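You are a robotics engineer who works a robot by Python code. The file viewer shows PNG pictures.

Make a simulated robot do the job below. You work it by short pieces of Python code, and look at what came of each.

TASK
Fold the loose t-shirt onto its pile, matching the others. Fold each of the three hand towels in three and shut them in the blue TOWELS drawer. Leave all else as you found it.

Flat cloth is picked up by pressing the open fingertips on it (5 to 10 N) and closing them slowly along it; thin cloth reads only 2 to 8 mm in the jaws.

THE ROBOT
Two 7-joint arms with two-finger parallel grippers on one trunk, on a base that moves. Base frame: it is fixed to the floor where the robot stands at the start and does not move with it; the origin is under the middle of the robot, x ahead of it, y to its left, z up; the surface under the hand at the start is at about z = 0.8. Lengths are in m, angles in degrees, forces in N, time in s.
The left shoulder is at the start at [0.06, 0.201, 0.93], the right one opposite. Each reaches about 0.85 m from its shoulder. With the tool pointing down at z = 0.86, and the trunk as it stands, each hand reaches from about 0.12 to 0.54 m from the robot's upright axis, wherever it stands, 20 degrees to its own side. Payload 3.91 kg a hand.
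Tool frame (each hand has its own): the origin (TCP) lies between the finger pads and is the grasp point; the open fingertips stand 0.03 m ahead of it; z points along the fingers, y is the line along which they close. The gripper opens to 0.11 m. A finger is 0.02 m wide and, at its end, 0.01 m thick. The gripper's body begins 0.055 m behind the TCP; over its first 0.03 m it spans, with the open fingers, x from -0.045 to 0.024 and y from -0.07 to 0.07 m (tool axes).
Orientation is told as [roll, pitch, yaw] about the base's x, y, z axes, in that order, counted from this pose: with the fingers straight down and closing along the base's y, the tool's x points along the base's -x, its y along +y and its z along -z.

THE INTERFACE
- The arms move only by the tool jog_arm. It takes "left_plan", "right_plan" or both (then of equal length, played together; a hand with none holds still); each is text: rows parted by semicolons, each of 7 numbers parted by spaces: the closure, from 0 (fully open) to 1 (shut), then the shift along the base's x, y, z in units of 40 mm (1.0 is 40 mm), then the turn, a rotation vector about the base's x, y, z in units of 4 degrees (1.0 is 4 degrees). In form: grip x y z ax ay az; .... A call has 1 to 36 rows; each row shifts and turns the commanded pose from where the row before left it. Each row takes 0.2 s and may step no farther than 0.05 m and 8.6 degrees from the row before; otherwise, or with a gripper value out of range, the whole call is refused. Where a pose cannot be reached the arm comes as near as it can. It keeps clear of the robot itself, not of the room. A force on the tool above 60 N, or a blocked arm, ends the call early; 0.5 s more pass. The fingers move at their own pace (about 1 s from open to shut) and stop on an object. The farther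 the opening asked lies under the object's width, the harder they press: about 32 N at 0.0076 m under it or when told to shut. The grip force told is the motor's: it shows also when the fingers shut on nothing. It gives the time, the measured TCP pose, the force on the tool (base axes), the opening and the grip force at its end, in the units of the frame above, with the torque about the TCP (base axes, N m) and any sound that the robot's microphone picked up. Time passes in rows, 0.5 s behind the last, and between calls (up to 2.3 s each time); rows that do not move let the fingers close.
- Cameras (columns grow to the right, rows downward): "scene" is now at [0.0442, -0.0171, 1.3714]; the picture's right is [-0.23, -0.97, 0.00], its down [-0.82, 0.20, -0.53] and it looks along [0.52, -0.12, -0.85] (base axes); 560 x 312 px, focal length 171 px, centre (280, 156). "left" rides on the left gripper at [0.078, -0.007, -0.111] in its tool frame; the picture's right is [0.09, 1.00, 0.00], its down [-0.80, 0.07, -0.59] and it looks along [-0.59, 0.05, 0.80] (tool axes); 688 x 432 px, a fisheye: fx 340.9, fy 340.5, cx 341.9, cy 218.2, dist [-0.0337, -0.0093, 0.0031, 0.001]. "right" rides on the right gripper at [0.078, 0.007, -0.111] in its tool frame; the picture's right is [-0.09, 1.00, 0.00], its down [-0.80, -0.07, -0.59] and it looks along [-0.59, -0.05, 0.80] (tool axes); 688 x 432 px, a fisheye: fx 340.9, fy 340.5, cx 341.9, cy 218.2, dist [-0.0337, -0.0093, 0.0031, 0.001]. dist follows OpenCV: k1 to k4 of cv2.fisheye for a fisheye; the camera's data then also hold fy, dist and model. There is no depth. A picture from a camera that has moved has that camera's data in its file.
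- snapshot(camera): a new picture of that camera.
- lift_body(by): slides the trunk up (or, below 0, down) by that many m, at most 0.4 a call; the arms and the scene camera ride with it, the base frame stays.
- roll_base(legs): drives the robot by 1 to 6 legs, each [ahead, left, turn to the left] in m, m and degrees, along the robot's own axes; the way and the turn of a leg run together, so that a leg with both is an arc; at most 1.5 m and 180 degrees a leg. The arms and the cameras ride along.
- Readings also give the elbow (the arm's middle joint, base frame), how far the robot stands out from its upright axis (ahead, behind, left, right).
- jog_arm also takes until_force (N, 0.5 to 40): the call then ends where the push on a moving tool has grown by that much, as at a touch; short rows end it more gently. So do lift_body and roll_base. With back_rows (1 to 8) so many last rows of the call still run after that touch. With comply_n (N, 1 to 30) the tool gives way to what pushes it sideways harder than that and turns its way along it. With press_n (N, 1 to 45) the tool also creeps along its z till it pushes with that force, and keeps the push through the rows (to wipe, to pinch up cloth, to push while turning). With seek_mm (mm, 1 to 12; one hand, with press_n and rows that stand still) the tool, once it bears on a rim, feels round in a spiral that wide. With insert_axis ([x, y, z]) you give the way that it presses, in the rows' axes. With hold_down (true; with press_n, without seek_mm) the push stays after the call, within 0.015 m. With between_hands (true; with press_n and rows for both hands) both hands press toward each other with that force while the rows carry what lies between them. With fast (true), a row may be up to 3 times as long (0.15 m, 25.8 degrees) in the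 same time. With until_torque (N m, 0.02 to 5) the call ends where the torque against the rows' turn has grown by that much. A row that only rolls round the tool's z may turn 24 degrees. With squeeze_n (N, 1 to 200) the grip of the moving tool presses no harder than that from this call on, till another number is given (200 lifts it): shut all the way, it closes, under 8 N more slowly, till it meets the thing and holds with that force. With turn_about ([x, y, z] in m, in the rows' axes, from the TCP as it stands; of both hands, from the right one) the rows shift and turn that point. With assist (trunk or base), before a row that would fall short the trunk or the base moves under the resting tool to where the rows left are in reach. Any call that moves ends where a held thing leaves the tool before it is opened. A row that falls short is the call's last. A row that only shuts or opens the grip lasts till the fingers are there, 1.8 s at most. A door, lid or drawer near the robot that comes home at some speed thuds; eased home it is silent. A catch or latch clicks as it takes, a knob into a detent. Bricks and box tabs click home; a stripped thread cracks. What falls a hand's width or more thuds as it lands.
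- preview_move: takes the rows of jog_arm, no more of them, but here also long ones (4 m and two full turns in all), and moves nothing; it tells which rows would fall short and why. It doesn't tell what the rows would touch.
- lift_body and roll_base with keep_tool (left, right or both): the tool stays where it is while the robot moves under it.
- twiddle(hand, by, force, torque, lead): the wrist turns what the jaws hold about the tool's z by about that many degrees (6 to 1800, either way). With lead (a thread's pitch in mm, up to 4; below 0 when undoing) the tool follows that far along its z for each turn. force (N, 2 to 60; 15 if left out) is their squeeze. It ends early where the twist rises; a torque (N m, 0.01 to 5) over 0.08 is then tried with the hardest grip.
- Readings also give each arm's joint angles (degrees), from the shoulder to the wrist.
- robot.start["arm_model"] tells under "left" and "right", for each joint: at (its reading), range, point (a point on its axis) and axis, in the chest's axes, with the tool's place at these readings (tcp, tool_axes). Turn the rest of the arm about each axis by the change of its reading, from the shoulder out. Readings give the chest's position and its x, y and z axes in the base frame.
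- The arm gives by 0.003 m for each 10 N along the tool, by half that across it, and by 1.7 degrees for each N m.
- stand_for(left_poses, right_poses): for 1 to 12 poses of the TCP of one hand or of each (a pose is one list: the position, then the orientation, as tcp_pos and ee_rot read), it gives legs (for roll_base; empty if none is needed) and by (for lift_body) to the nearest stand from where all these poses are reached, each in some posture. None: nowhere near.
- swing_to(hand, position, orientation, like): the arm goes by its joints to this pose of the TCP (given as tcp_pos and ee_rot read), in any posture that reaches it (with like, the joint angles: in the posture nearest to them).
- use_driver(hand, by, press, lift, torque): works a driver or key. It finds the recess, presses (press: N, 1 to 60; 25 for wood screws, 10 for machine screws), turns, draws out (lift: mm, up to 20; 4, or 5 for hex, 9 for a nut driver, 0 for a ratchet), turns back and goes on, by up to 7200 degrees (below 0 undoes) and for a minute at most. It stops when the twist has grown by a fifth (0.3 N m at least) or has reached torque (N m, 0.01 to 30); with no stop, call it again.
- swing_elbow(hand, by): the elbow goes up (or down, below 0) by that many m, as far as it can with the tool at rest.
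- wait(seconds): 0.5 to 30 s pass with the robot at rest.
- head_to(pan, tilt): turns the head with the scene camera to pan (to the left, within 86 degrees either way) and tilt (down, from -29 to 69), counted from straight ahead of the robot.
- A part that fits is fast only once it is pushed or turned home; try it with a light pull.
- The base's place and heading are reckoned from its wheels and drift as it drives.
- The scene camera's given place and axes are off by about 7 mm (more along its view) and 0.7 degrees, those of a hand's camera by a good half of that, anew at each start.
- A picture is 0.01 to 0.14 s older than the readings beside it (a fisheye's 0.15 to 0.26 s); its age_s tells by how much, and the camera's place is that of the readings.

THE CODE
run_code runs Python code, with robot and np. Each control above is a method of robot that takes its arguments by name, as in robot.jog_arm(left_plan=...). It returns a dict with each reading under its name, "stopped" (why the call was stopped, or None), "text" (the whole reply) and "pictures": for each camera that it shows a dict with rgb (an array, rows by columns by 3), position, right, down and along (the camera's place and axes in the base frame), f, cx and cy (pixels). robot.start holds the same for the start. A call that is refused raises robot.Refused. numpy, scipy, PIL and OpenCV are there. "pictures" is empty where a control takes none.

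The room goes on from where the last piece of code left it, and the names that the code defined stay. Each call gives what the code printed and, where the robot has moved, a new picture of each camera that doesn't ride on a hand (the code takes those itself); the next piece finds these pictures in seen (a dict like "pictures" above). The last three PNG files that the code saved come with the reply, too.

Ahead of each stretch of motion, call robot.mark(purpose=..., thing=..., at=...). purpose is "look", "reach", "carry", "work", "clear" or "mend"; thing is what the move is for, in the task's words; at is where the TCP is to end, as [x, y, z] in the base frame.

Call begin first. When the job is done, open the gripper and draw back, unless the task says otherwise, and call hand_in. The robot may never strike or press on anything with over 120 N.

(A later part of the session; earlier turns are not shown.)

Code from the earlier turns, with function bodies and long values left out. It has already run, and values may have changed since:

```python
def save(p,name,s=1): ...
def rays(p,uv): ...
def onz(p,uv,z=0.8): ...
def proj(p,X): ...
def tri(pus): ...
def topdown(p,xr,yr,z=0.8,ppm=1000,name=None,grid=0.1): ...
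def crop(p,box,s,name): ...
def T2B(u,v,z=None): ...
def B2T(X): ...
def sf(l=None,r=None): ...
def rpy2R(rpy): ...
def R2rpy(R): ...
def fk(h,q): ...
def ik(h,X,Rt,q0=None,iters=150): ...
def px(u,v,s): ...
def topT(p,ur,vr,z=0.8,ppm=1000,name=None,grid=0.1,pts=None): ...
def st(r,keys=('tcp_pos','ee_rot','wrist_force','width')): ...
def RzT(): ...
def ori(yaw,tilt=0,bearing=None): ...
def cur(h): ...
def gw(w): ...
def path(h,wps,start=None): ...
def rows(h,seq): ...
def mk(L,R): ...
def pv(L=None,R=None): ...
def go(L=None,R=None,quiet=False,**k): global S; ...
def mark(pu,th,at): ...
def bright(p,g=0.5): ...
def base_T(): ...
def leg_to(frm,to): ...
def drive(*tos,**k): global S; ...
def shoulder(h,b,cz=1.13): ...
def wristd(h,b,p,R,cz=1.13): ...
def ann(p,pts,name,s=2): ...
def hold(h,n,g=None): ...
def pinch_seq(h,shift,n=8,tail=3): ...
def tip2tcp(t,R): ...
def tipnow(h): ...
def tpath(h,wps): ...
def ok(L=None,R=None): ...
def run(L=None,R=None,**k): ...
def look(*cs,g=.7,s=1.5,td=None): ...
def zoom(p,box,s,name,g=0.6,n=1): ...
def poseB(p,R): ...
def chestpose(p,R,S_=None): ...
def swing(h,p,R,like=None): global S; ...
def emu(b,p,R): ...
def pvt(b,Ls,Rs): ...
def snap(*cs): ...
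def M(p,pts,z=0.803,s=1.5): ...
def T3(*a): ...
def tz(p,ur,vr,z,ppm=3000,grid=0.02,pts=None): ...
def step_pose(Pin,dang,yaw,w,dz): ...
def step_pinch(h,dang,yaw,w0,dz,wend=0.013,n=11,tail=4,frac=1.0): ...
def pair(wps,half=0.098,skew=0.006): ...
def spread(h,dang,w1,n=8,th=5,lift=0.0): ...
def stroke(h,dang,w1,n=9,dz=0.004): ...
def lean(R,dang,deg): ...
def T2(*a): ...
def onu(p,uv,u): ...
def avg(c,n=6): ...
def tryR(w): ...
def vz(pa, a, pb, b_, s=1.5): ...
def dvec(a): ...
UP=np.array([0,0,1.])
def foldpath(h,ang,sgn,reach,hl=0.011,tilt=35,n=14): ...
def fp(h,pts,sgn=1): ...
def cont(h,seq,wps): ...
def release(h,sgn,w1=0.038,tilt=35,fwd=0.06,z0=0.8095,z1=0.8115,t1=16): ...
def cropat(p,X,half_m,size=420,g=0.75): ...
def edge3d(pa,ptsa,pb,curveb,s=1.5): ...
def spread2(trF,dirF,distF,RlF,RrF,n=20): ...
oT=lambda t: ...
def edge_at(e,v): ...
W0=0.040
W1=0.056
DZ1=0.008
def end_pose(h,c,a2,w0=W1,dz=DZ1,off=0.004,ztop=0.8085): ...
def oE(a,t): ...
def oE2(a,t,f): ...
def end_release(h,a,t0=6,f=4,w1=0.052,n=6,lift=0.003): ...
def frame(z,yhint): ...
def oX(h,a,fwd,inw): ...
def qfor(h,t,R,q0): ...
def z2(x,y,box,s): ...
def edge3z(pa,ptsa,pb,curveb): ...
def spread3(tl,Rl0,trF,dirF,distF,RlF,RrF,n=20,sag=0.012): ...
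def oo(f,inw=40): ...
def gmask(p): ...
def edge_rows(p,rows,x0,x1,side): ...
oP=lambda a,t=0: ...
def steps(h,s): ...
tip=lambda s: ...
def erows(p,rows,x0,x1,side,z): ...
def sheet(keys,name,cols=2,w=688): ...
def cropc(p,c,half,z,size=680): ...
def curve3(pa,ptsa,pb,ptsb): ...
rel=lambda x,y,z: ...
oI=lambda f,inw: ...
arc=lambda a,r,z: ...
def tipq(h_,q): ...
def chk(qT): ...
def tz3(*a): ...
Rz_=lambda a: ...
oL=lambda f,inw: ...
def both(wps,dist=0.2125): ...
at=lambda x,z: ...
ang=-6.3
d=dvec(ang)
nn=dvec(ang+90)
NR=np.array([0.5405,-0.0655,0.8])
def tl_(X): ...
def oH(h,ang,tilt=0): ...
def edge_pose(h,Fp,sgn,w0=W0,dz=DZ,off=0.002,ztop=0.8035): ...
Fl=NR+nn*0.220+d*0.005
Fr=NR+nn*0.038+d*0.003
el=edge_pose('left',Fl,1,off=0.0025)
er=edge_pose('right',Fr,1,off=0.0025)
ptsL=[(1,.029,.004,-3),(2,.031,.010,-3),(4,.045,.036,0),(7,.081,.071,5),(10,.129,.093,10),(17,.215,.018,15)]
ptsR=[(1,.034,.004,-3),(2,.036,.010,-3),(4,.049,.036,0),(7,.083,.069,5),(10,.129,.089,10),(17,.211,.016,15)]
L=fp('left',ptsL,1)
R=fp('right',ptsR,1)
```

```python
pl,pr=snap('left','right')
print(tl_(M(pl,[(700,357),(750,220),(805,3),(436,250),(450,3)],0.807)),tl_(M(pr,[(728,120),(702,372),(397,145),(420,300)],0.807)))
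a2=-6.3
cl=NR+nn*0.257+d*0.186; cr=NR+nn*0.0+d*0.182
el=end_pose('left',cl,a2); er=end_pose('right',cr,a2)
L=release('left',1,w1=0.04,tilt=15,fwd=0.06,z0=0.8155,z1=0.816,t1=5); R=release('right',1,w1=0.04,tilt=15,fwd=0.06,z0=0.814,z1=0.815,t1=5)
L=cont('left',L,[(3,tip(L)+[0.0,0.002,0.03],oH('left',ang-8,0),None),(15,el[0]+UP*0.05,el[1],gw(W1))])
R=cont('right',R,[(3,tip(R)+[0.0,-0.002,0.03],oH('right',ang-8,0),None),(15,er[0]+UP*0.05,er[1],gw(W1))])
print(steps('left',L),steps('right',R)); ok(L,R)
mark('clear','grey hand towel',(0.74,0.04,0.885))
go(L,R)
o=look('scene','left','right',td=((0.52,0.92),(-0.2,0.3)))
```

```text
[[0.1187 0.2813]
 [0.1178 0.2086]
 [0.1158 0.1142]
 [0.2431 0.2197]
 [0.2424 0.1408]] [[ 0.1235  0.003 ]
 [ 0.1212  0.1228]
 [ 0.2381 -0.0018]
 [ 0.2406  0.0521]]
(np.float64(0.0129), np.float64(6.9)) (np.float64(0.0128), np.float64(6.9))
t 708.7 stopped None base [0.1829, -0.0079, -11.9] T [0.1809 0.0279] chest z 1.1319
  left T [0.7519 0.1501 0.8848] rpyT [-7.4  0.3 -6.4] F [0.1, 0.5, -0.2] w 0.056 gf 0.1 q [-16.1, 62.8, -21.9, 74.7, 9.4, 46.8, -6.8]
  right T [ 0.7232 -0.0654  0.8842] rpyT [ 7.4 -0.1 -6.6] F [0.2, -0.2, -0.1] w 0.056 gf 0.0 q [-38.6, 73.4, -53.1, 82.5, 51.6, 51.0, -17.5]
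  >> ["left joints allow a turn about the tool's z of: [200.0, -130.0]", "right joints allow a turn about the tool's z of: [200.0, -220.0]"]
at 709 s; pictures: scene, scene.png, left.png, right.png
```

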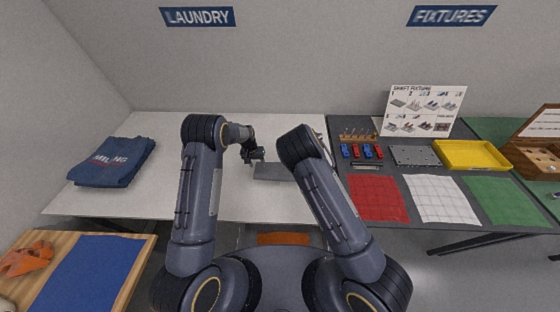

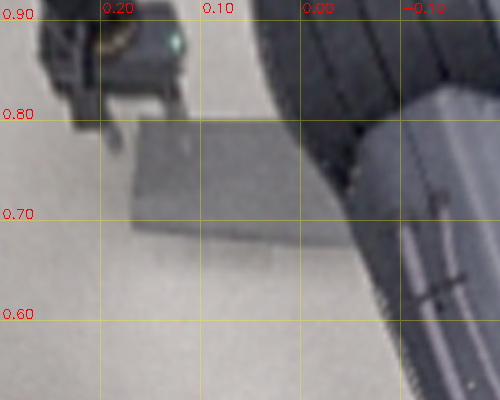

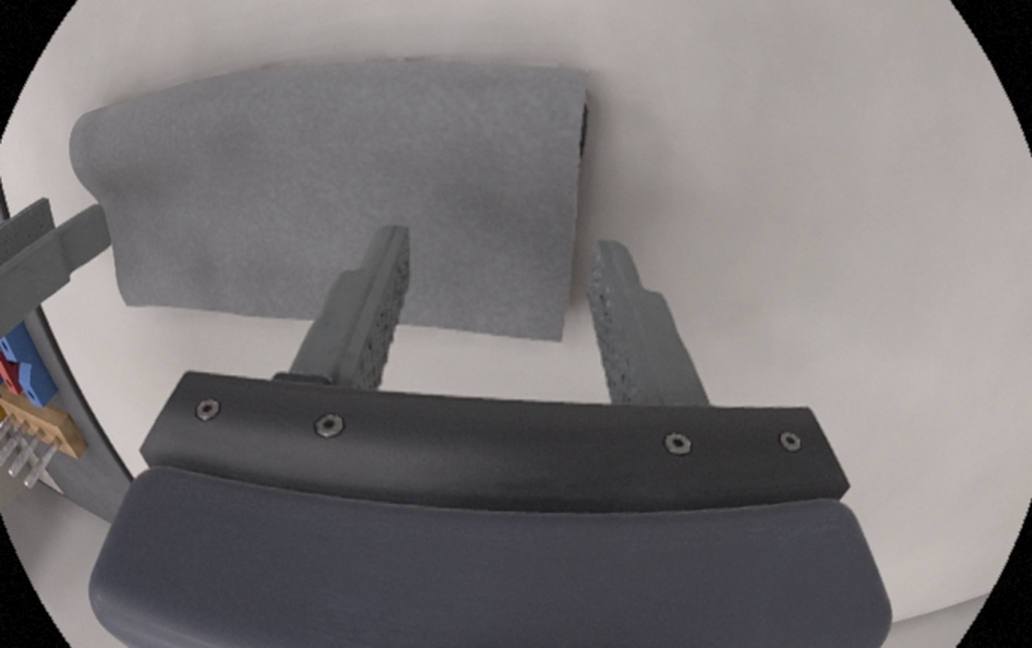

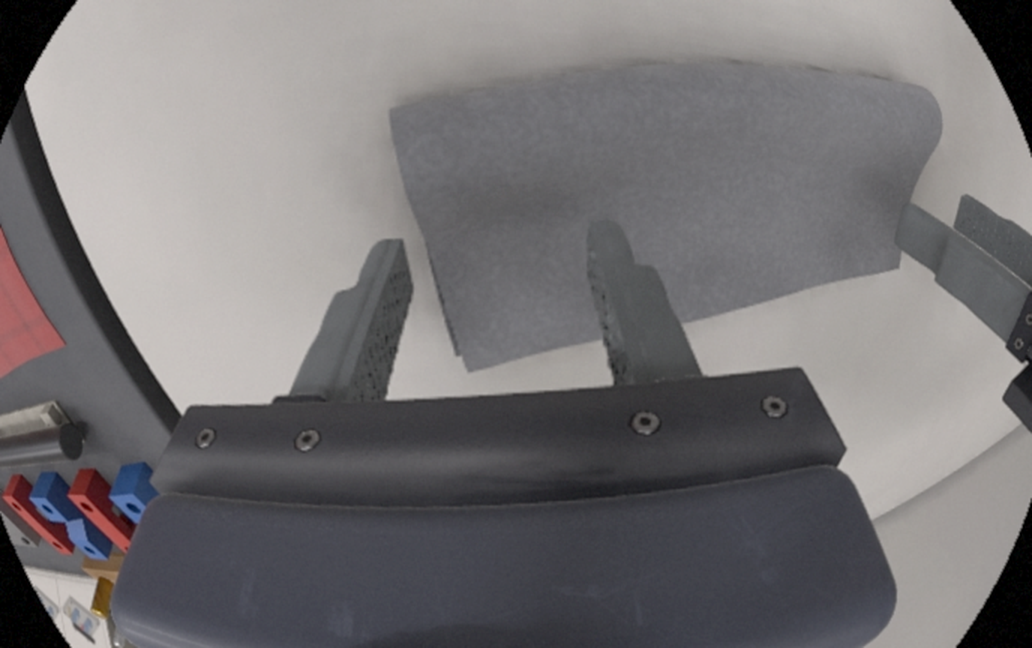

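```python
pl=avg('left',5); pr=avg('right',5)
bl=(30,20,420,245); br=(245,25,645,260)
zoom(pl,bl,3.5,'a.png',g=1.0); zoom(pr,br,3.5,'b.png',g=1.0)
for nm,a_,b_ in (('near-left',(585,70),(925,88)),('far-left',(560,340),(899,268)),('far-right',(127,304),(468,372)),('near-right',(85,115),(391,110))):
    X,res=T3((pl,a_,1.5),(pr,b_,1.5)); print(nm,tl_(X),X[2].round(4),res)
print(tl_(M(pl,[(585,70),(580,160),(574,240),(560,340)],0.809)),tl_(M(pr,[(391,110),(412,210),(432,275),(456,355),(468,372)],0.807)))
```

```text
near-left [[0.1265 0.2526]] 0.817 [0.0008 0.0008]
far-left [[0.2365 0.2585]] 0.8205 [0.002 0.002]
far-right [[0.2554 0.0057]] 0.8241 [0.0022 0.0022]
near-right [[ 0.1382 -0.0052]] 0.8162 [0.002 0.002]
[[0.1281 0.2528]
 [0.1631 0.2554]
 [0.1969 0.2579]
 [0.2475 0.2592]] [[ 0.1378 -0.0064]
 [ 0.1797 -0.0055]
 [ 0.2107 -0.0027]
 [ 0.2556  0.0006]
 [ 0.2672  0.0046]]
at 709 s; pictures: a.png, b.png
```

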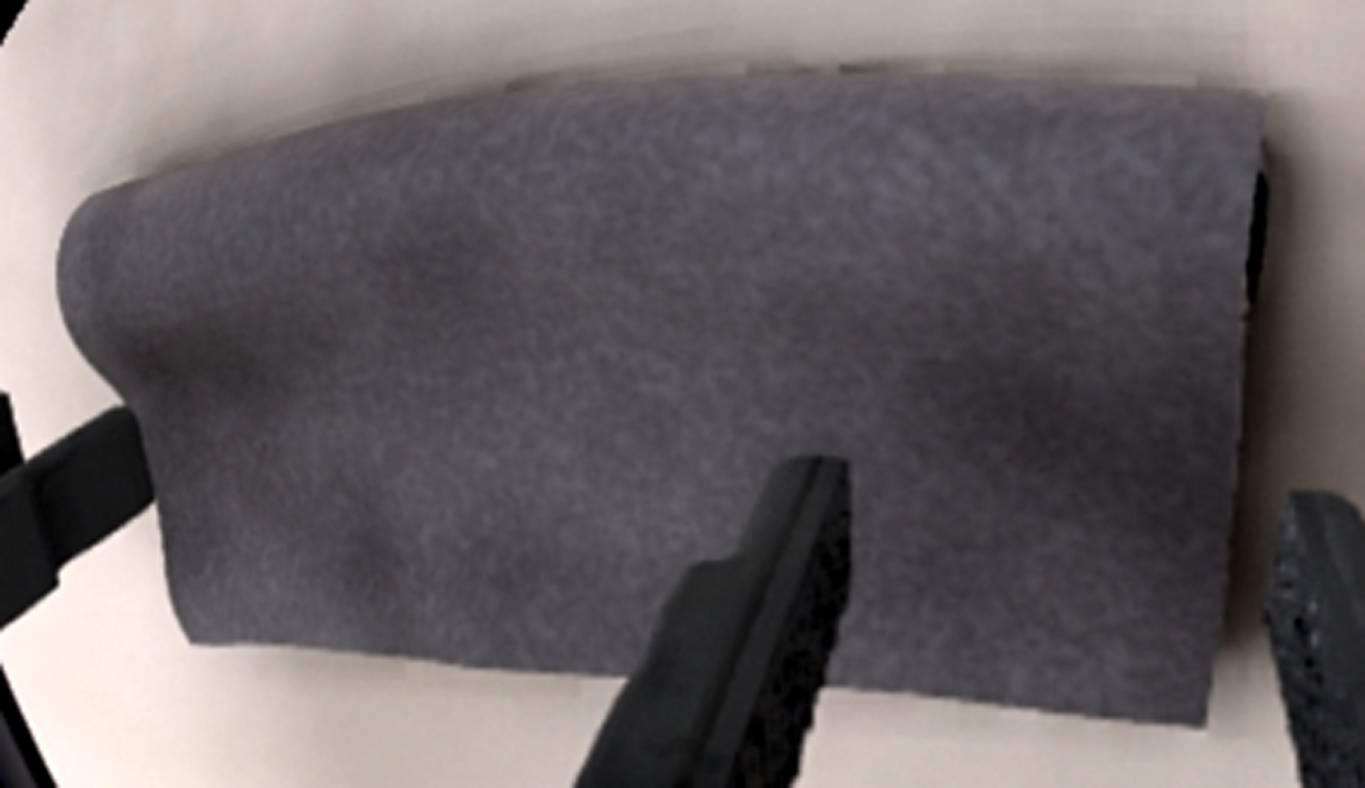

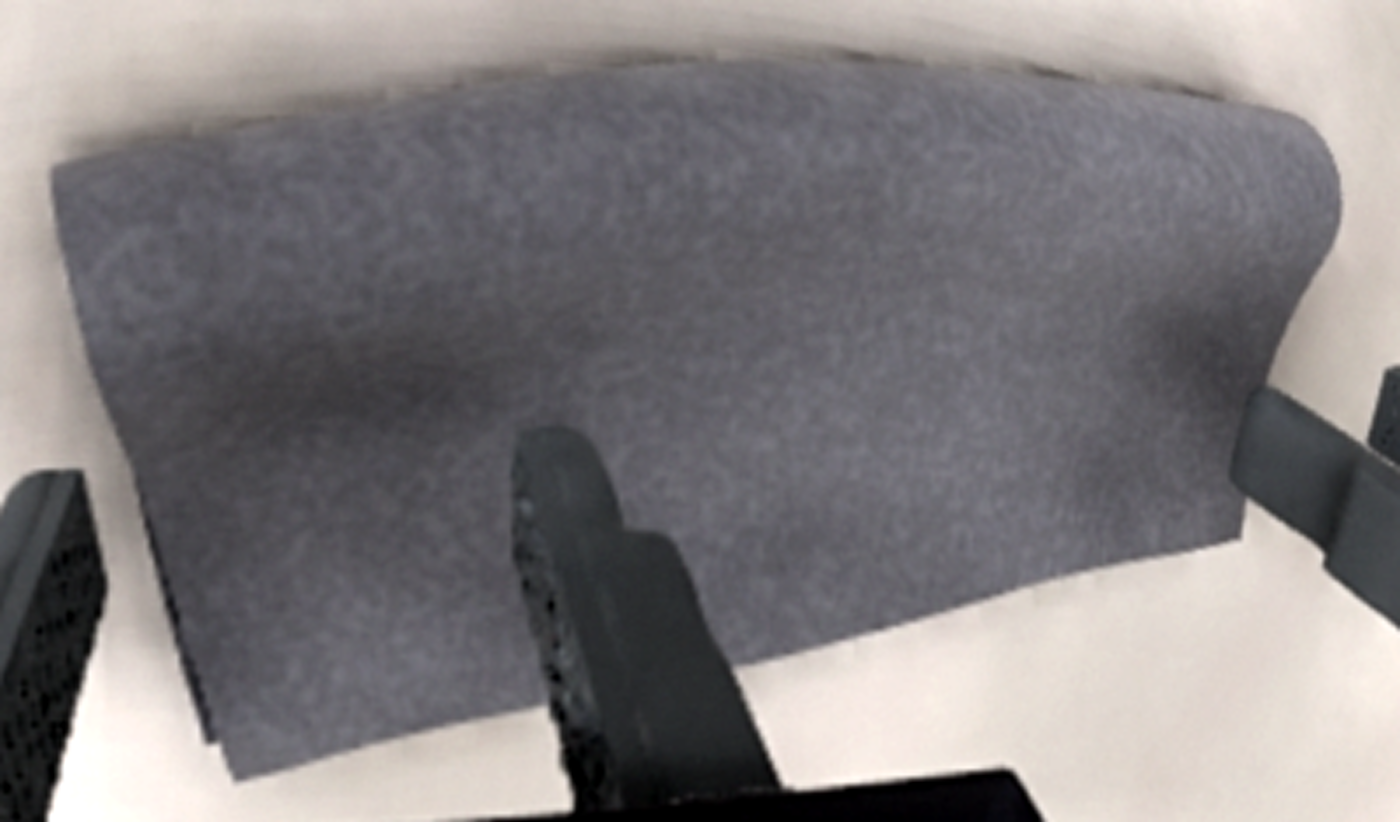

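```python
cl=NR+nn*0.2575+d*0.186; cr=NR-nn*0.0025+d*0.187
el=end_pose('left',cl,a2); er=end_pose('right',cr,a2)
L=tpath('left',[(3,el[0]+d*0.009+UP*0.016,el[1],gw(W1)),(5,el[0]+d*0.010+UP*0.003,el[1],gw(W1)),(6,None,None,None),(11,el[0]+UP*0.003,el[1],gw(W1))])
R=tpath('right',[(3,er[0]+d*0.022+UP*0.016,er[1],gw(W1)),(5,er[0]+d*0.023+UP*0.003,er[1],gw(W1)),(6,None,None,None),(11,er[0]+UP*0.003,er[1],gw(W1))])
mark('mend','grey hand towel',tip2tcp(*er))
run(L,R)
pl=avg('left',3); pr=avg('right',3); save(bright(pl,.8),'left.png',1.5); save(bright(pr,.8),'right.png',1.5)
```

```text
t 711.4 stopped None base [0.1829, -0.0079, -11.9] T [0.1809 0.0279] chest z 1.1304
  left T [0.7509 0.1498 0.8384] rpyT [-7.4 -0.1 -6.2] F [-0.1, 0.9, 0.8] w 0.0562 gf 0.1 q [-14.2, 67.9, -21.5, 73.8, 11.0, 42.1, -8.4]
  right T [ 0.7283 -0.0686  0.8379] rpyT [ 7.9  0.1 -6.4] F [0.4, -0.5, 0.4] w 0.056 gf 0.0 q [-34.3, 78.0, -50.1, 79.5, 54.0, 47.8, -19.6]
  >> ["left joints allow a turn about the tool's z of: [200.0, -130.0]", "right joints allow a turn about the tool's z of: [200.0, -220.0]"]
at 711 s; pictures: scene, left.png, right.png
```

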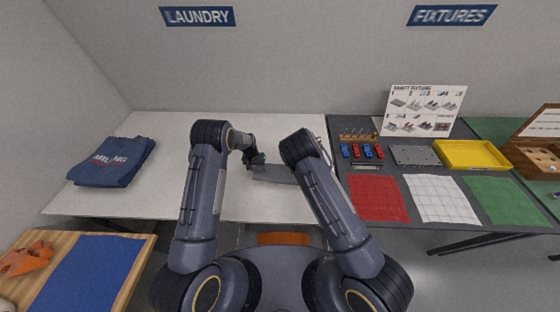

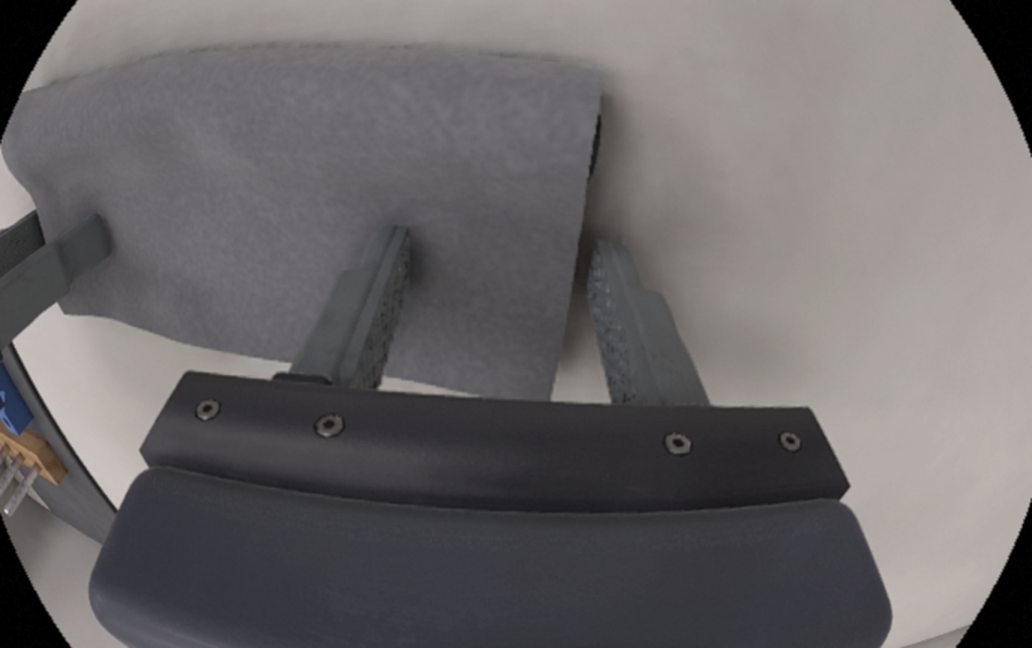

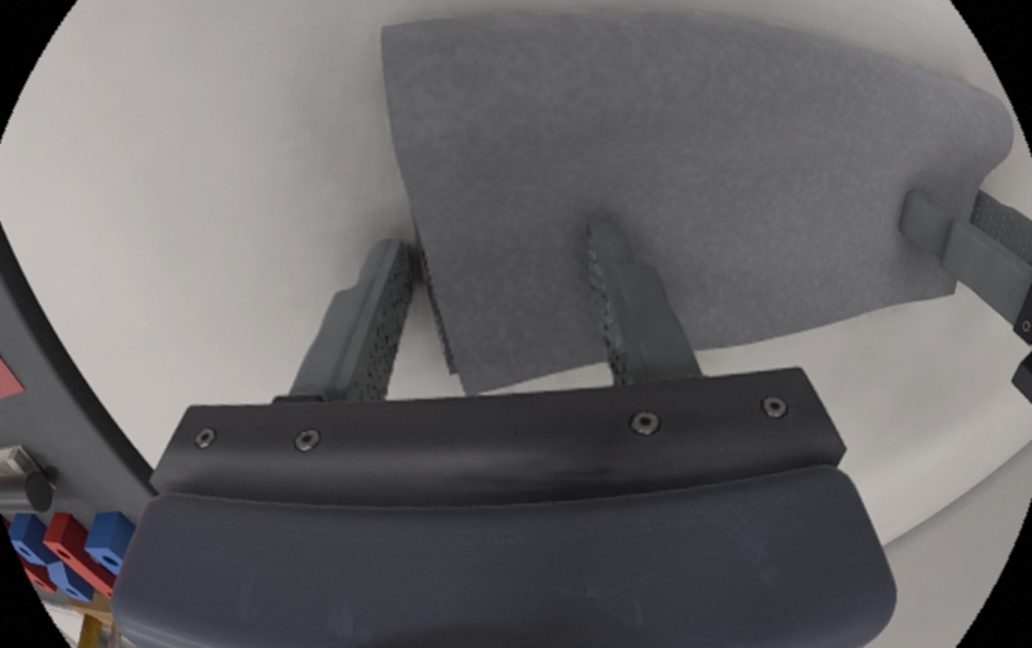

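```python
print('L',tl_(M(pl,[(602,72)],0.815)),tl_(M(pl,[(551,398),(385,377)],0.815)))
print('R near',tl_(M(pr,[(382,28),(600,12)],0.815)),'lower far',tl_(M(pr,[(450,374)],0.807)),'top far',tl_(M(pr,[(468,393),(600,362),(720,347),(955,293)],0.818)))
for nm,a_,b_ in (('far-right',(63,313),(468,393)),):
    X,res=T3((pl,a_,1.5),(pr,b_,1.5)); print(nm,tl_(X),X[2].round(4),res)
p=avg('scene',6); zoom(p,(240,150,315,195),14,'a.png',g=0.9)
zoom(pr,(245,0,400,275),5,'b.png',g=1.0)
```

```text
L [[0.1217 0.2554]] [[0.2344 0.2565]
 [0.2375 0.1939]]
R near [[ 0.1107 -0.001 ]
 [ 0.1126  0.0555]] lower far [[ 0.2321 -0.0012]] top far [[0.2328 0.0047]
 [0.2284 0.0523]
 [0.2318 0.1011]
 [0.2303 0.2622]]
far-right [[0.2285 0.0052]] 0.826 [0.0023 0.0023]
at 711 s; pictures: a.png, b.png
```

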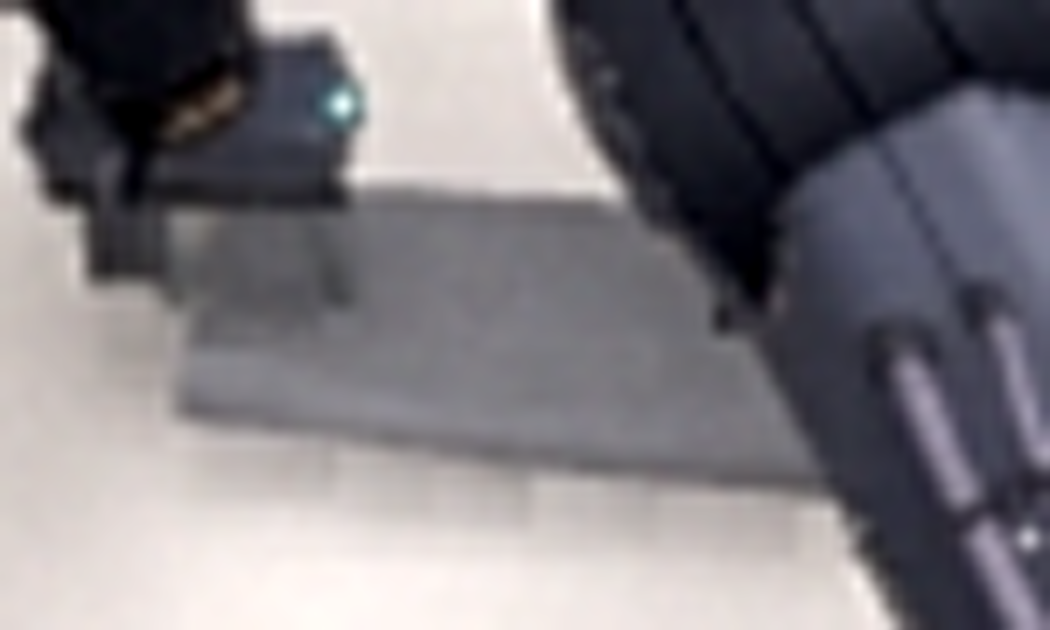

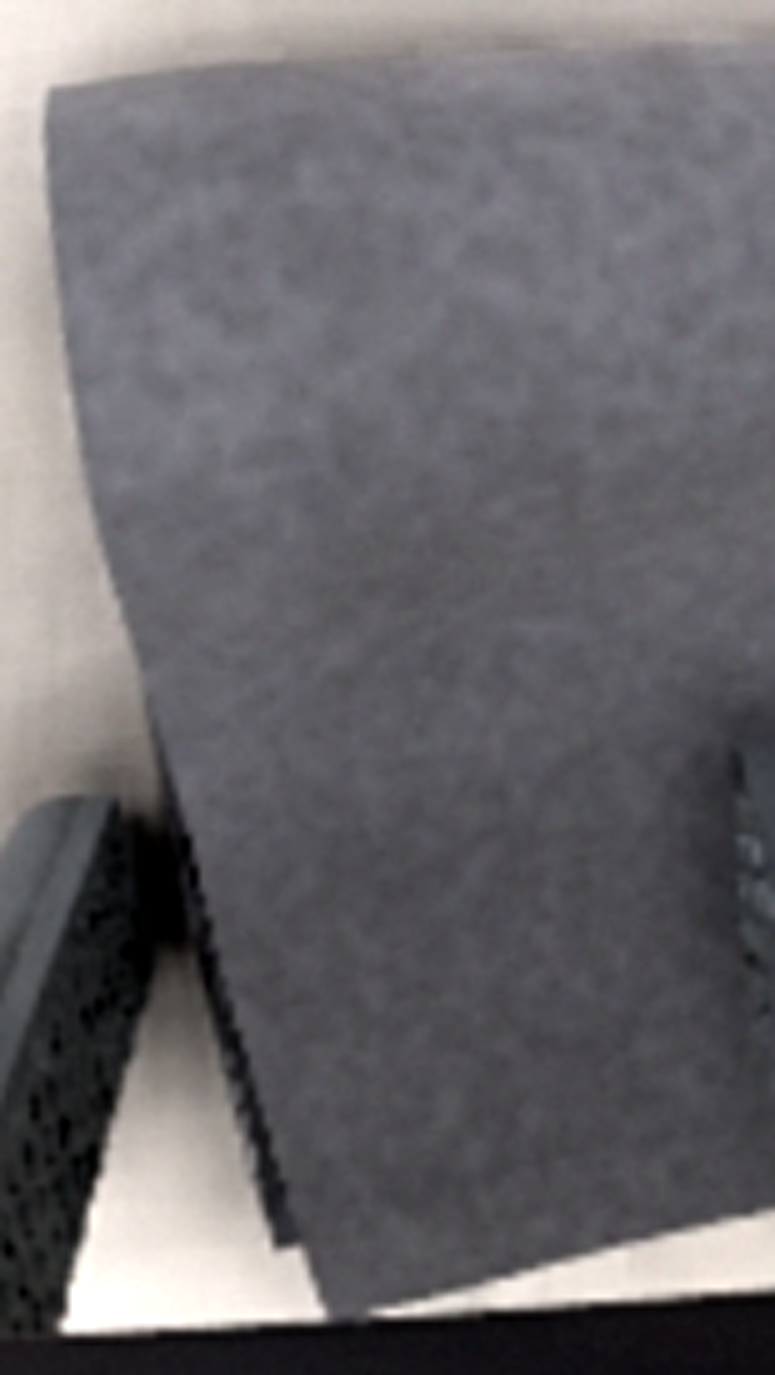

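```python
mark('reach','grey hand towel',cur('left')[0])
go(hold('left',7),hold('right',7),press_n=8)
print(tipnow('left'),tipnow('right'))
o=look('left','right')
```

```text
t 712.9 stopped None base [0.1828, -0.0079, -11.9] T [0.1808 0.0279] chest z 1.1305
  left T [0.7511 0.1495 0.8344] rpyT [-7.4  0.  -6.2] F [-0.7, 2.4, 7.8] w 0.0562 gf 0.1 q [-13.9, 68.7, -21.5, 73.1, 11.0, 42.1, -8.3]
  right T [ 0.7285 -0.0684  0.8342] rpyT [ 7.8  0.1 -6.6] F [-0.4, -0.8, 7.7] w 0.056 gf 0.0 q [-33.9, 78.6, -49.9, 78.9, 53.9, 47.7, -19.3]
  >> ["left joints allow a turn about the tool's z of: [200.0, -140.0]", "right joints allow a turn about the tool's z of: [200.0, -220.0]"]
[0.7506 0.1457 0.8046] [ 0.729  -0.0643  0.8045]
at 713 s; pictures: scene, left.png, right.png
```

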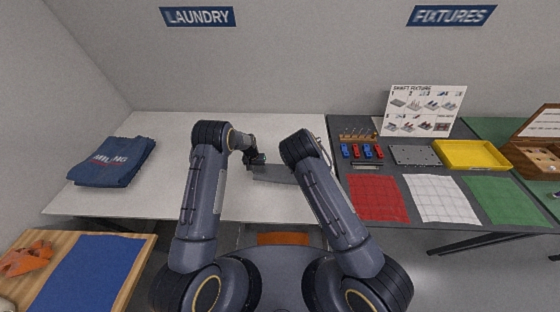

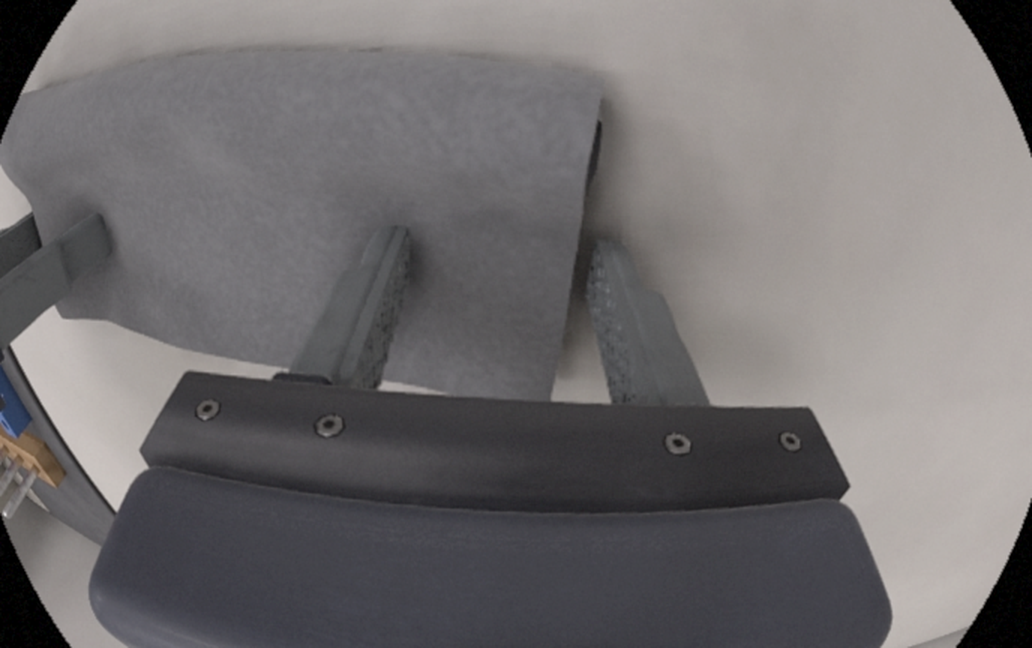

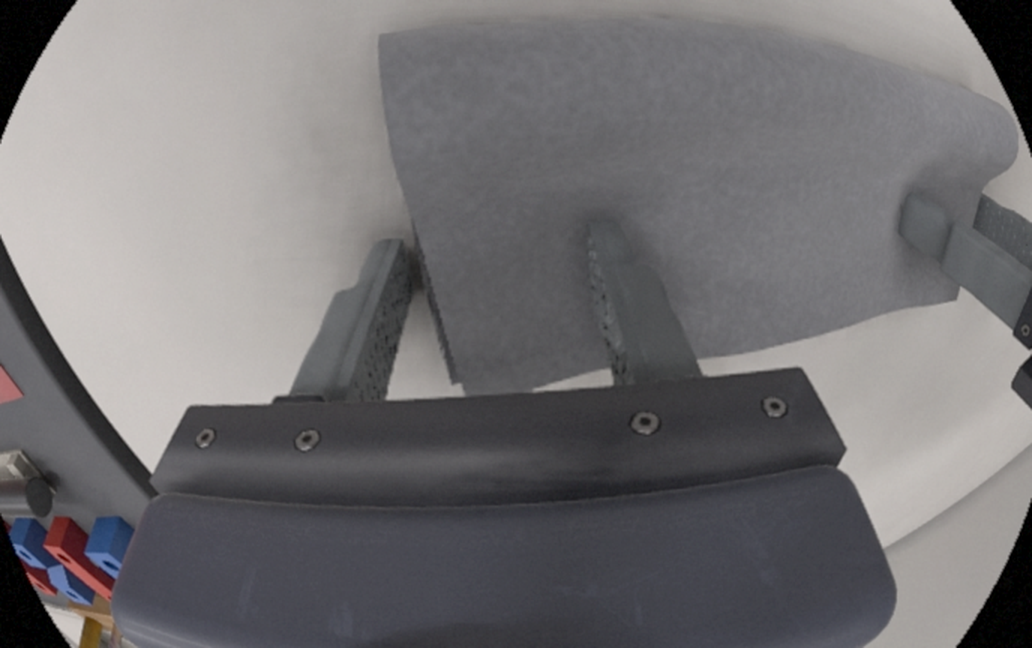

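```python
go(step_pinch('left',a2-90,a2,W1,DZ1,wend=0.018,n=11,tail=3),step_pinch('right',a2+90,a2,W1,DZ1,wend=0.018,n=11,tail=3),press_n=8)
print(tipnow('left'),tipnow('right'))
o=look('left','right')
```

```text
t 716.2 stopped None base [0.1829, -0.0079, -11.9] T [0.1809 0.0279] chest z 1.1305
  left T [0.7501 0.1341 0.8356] rpyT [-18.1  -0.2  -6.4] F [-2.1, -1.1, 7.9] w 0.0108 gf 30.4 q [-6.6, 67.5, -13.2, 72.4, 15.0, 43.2, -15.5]
  right T [ 0.7311 -0.0531  0.8343] rpyT [17.7 -0.5 -5.9] F [1.0, -0.9, 8.4] w 0.0113 gf 31.9 q [-28.4, 74.9, -42.7, 79.9, 58.7, 46.0, -27.8]
  >> ["left joints allow a turn about the tool's z of: [200.0, -210.0]", "right joints allow a turn about the tool's z of: [200.0, -220.0]"]
[0.7492 0.1249 0.8071] [ 0.7323 -0.044   0.8057]
at 716 s; pictures: scene, left.png, right.png
```

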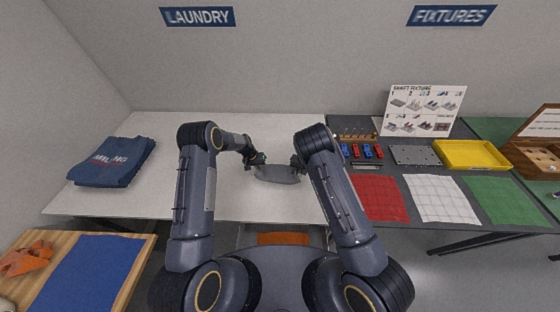

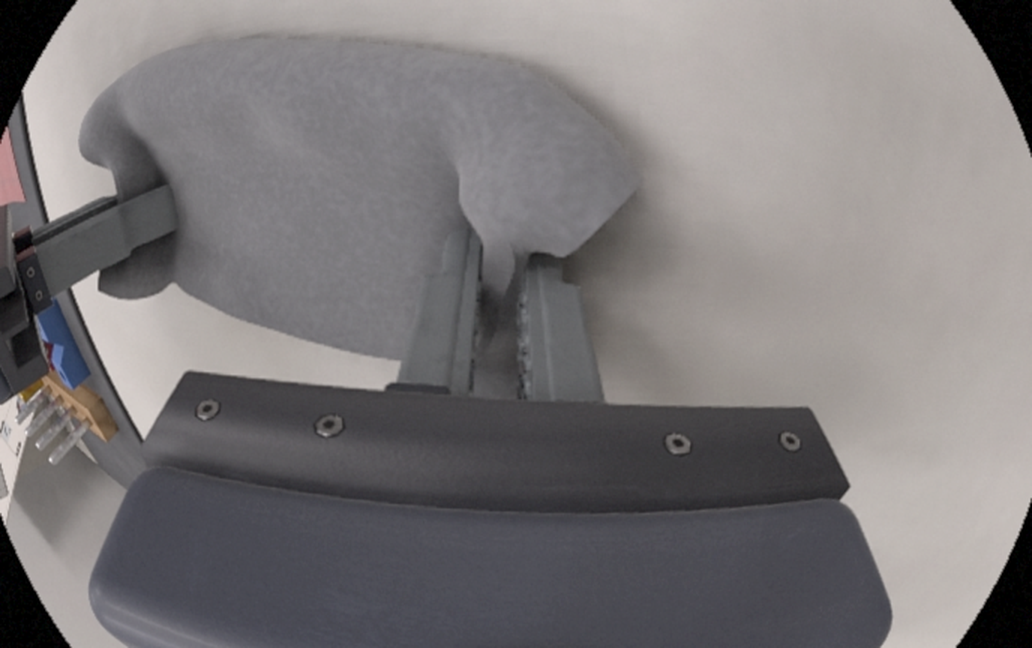

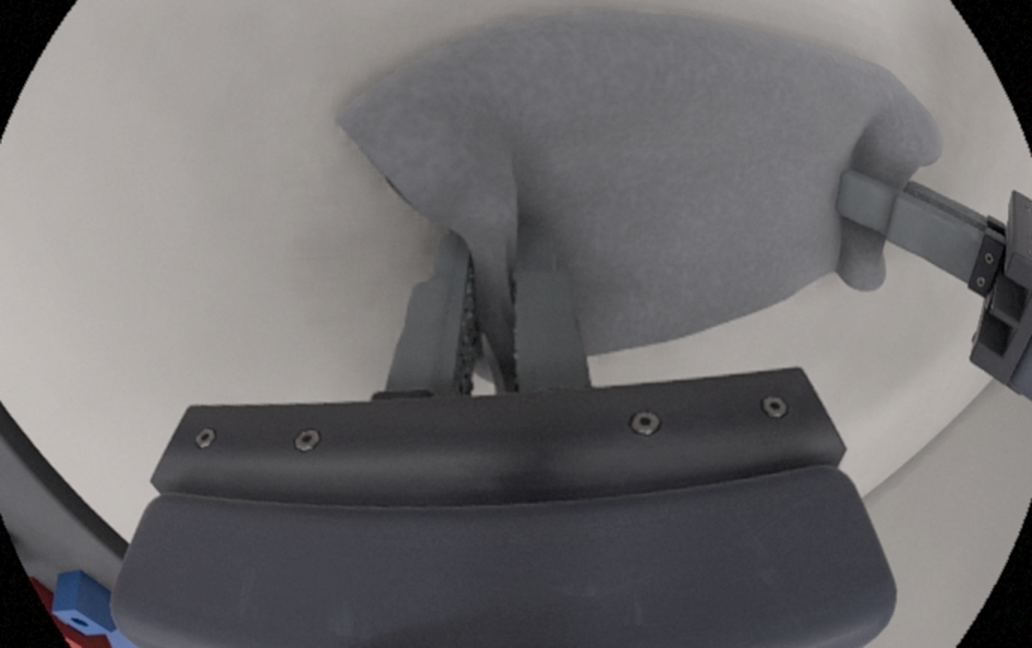

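```python
tl,tr=tipnow('left'),tipnow('right'); m=(tl+tr)/2; a0=np.degrees(np.arctan2(*(tl-tr)[[1,0]])); print(m,a0,np.linalg.norm(tl-tr)/2)
wp=[(3,(m[0],m[1],0.826),a0,*oE(-6.2,13),0.0845),(6,(m[0]-0.012,m[1],0.856),a0+1,*oE(-5,9),0.084),(13,(0.65,0.036,0.876),88.5,*oE(-1.5,9),0.084)]
L,R=pair(wp); print(steps('left',L),steps('right',R)); ok(L,R)
mark('carry','grey hand towel',(0.40,0.035,0.73))
go(L,R)
o=look('scene','left','right')
```

```text
[0.7407 0.0404 0.8064] 84.2855185311104 0.08487138667133073
(np.float64(0.0165), np.float64(1.7)) (np.float64(0.0149), np.float64(1.6))
t 719.2 stopped None base [0.1829, -0.0079, -11.9] T [0.1809 0.0279] chest z 1.1307
  left T [0.6511 0.1255 0.9018] rpyT [-8.8  0.1 -1.6] F [-0.7, -1.5, -0.7] w 0.0101 gf 28.6 q [-24.1, 51.6, -22.3, 100.4, 11.4, 32.8, -1.1]
  right T [ 0.6461 -0.0529  0.9018] rpyT [ 9.1  0.2 -1.8] F [0.8, 2.0, -0.4] w 0.0108 gf 30.1 q [-45.1, 63.9, -49.4, 100.2, 51.4, 43.5, -25.4]
  >> ["left joints allow a turn about the tool's z of: [230.0, -110.0]", "right joints allow a turn about the tool's z of: [210.0, -230.0]"]
at 719 s; pictures: scene, scene.png, left.png, right.png
```

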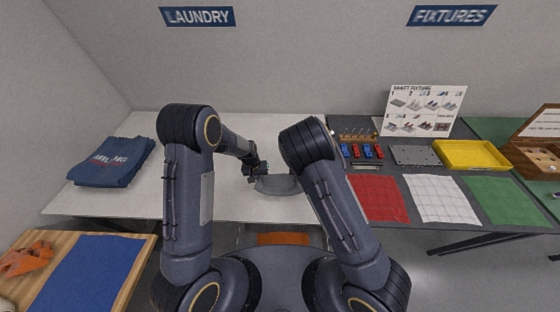

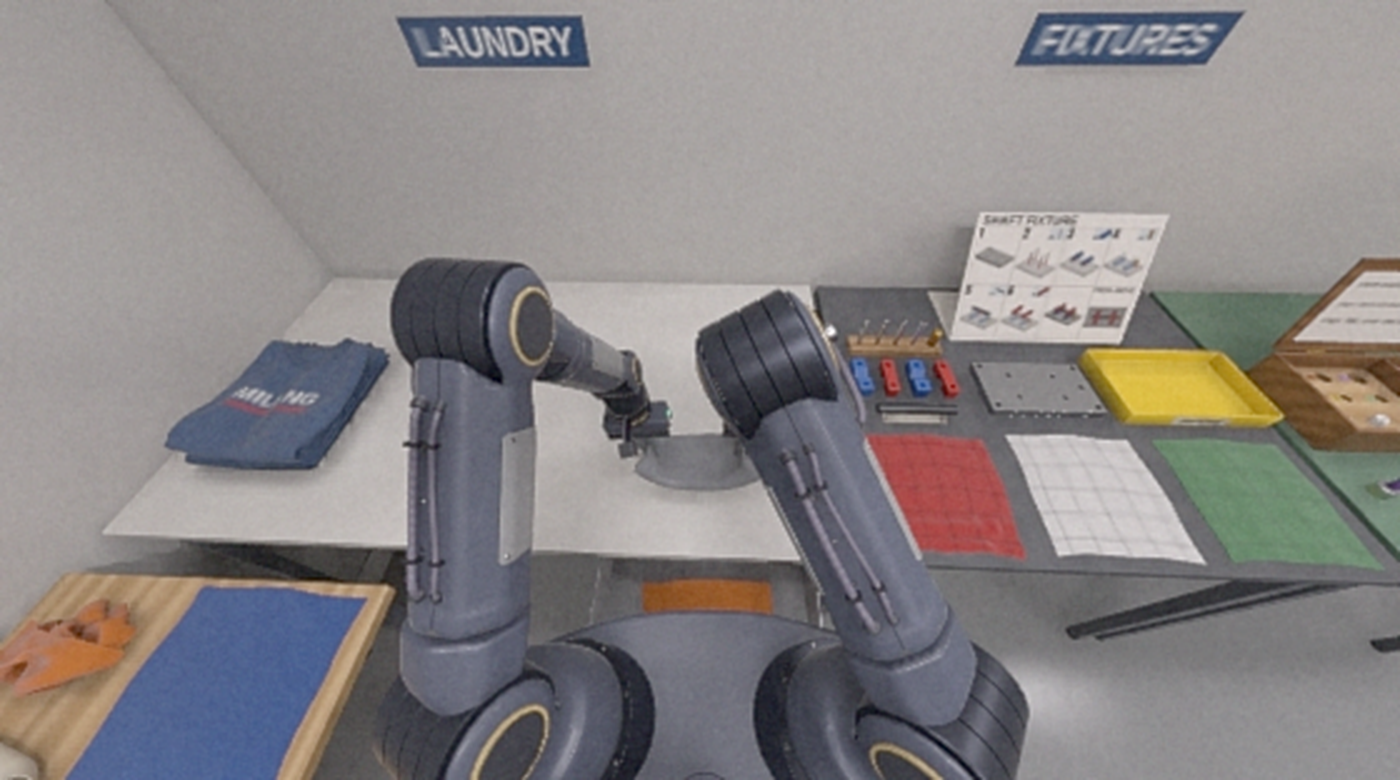

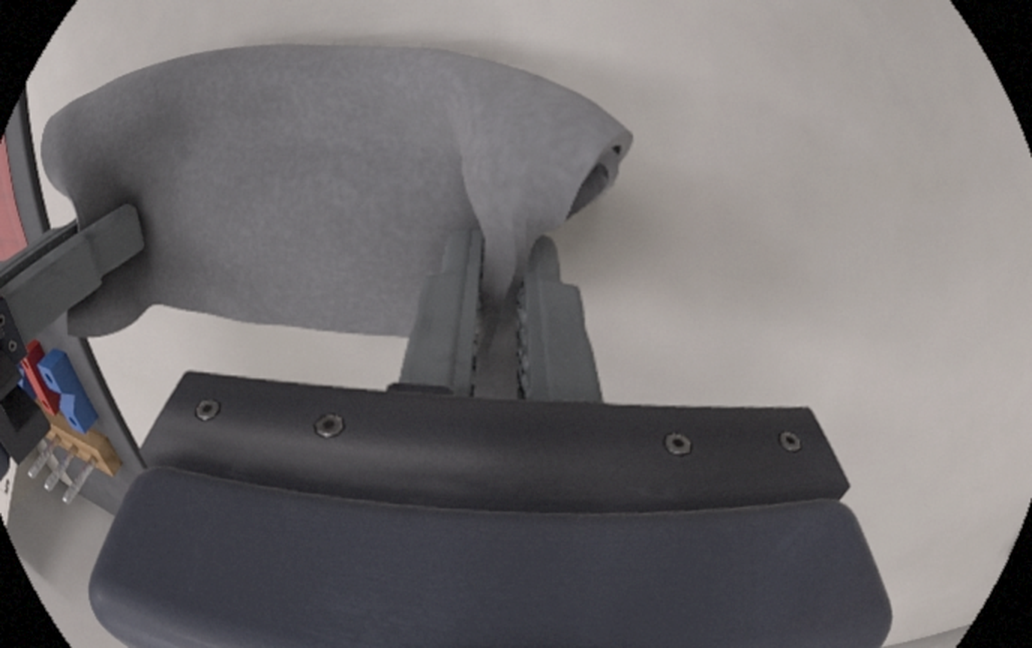

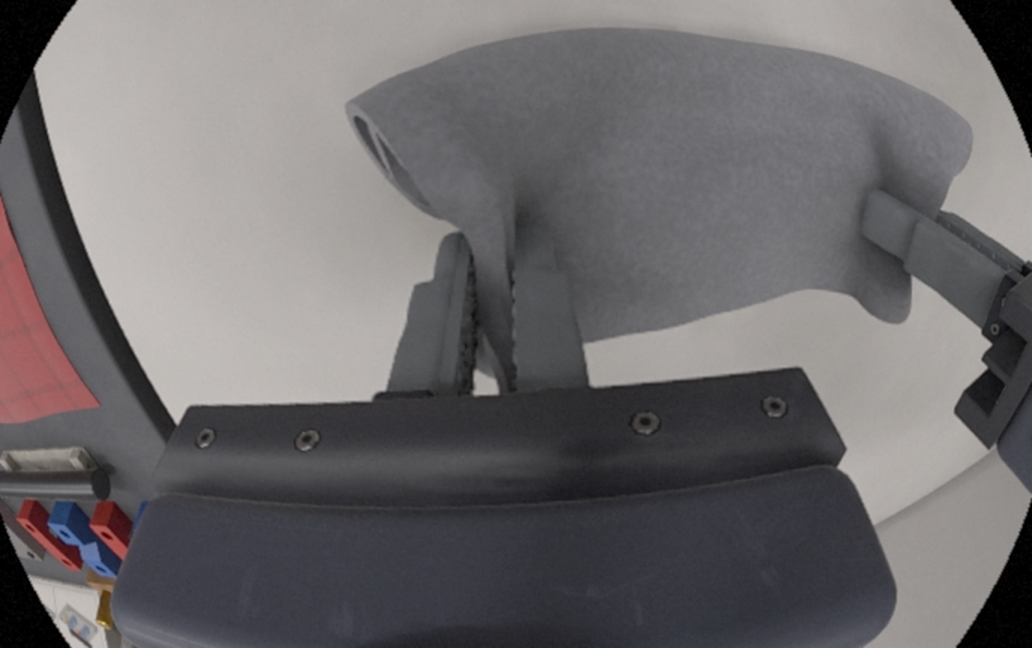

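```python
drive((-0.195,0.042,-1.5))
o=look('scene','left','right')
print(tipnow('left'),tipnow('right'))
```

```text
t 722.0 stopped None base [-0.1908, 0.0803, -12.9] T [-0.2028  0.0415] chest z 1.1307
  left T [0.2705 0.1303 0.9018] rpyT [-8.9  0.1 -2.4] F [-0.9, -1.6, -0.2] w 0.0101 gf 28.6 q [-24.0, 51.6, -22.2, 100.3, 11.5, 32.8, -1.2]
  right T [ 0.2622 -0.0477  0.9018] rpyT [ 9.1  0.2 -2.8] F [0.8, 1.9, -0.6] w 0.0108 gf 30.5 q [-45.2, 64.0, -49.4, 100.3, 51.3, 43.4, -25.4]
[0.2702 0.1256 0.8722] [ 0.2624 -0.0429  0.8722]
at 722 s; pictures: scene, scene.png, left.png, right.png
```

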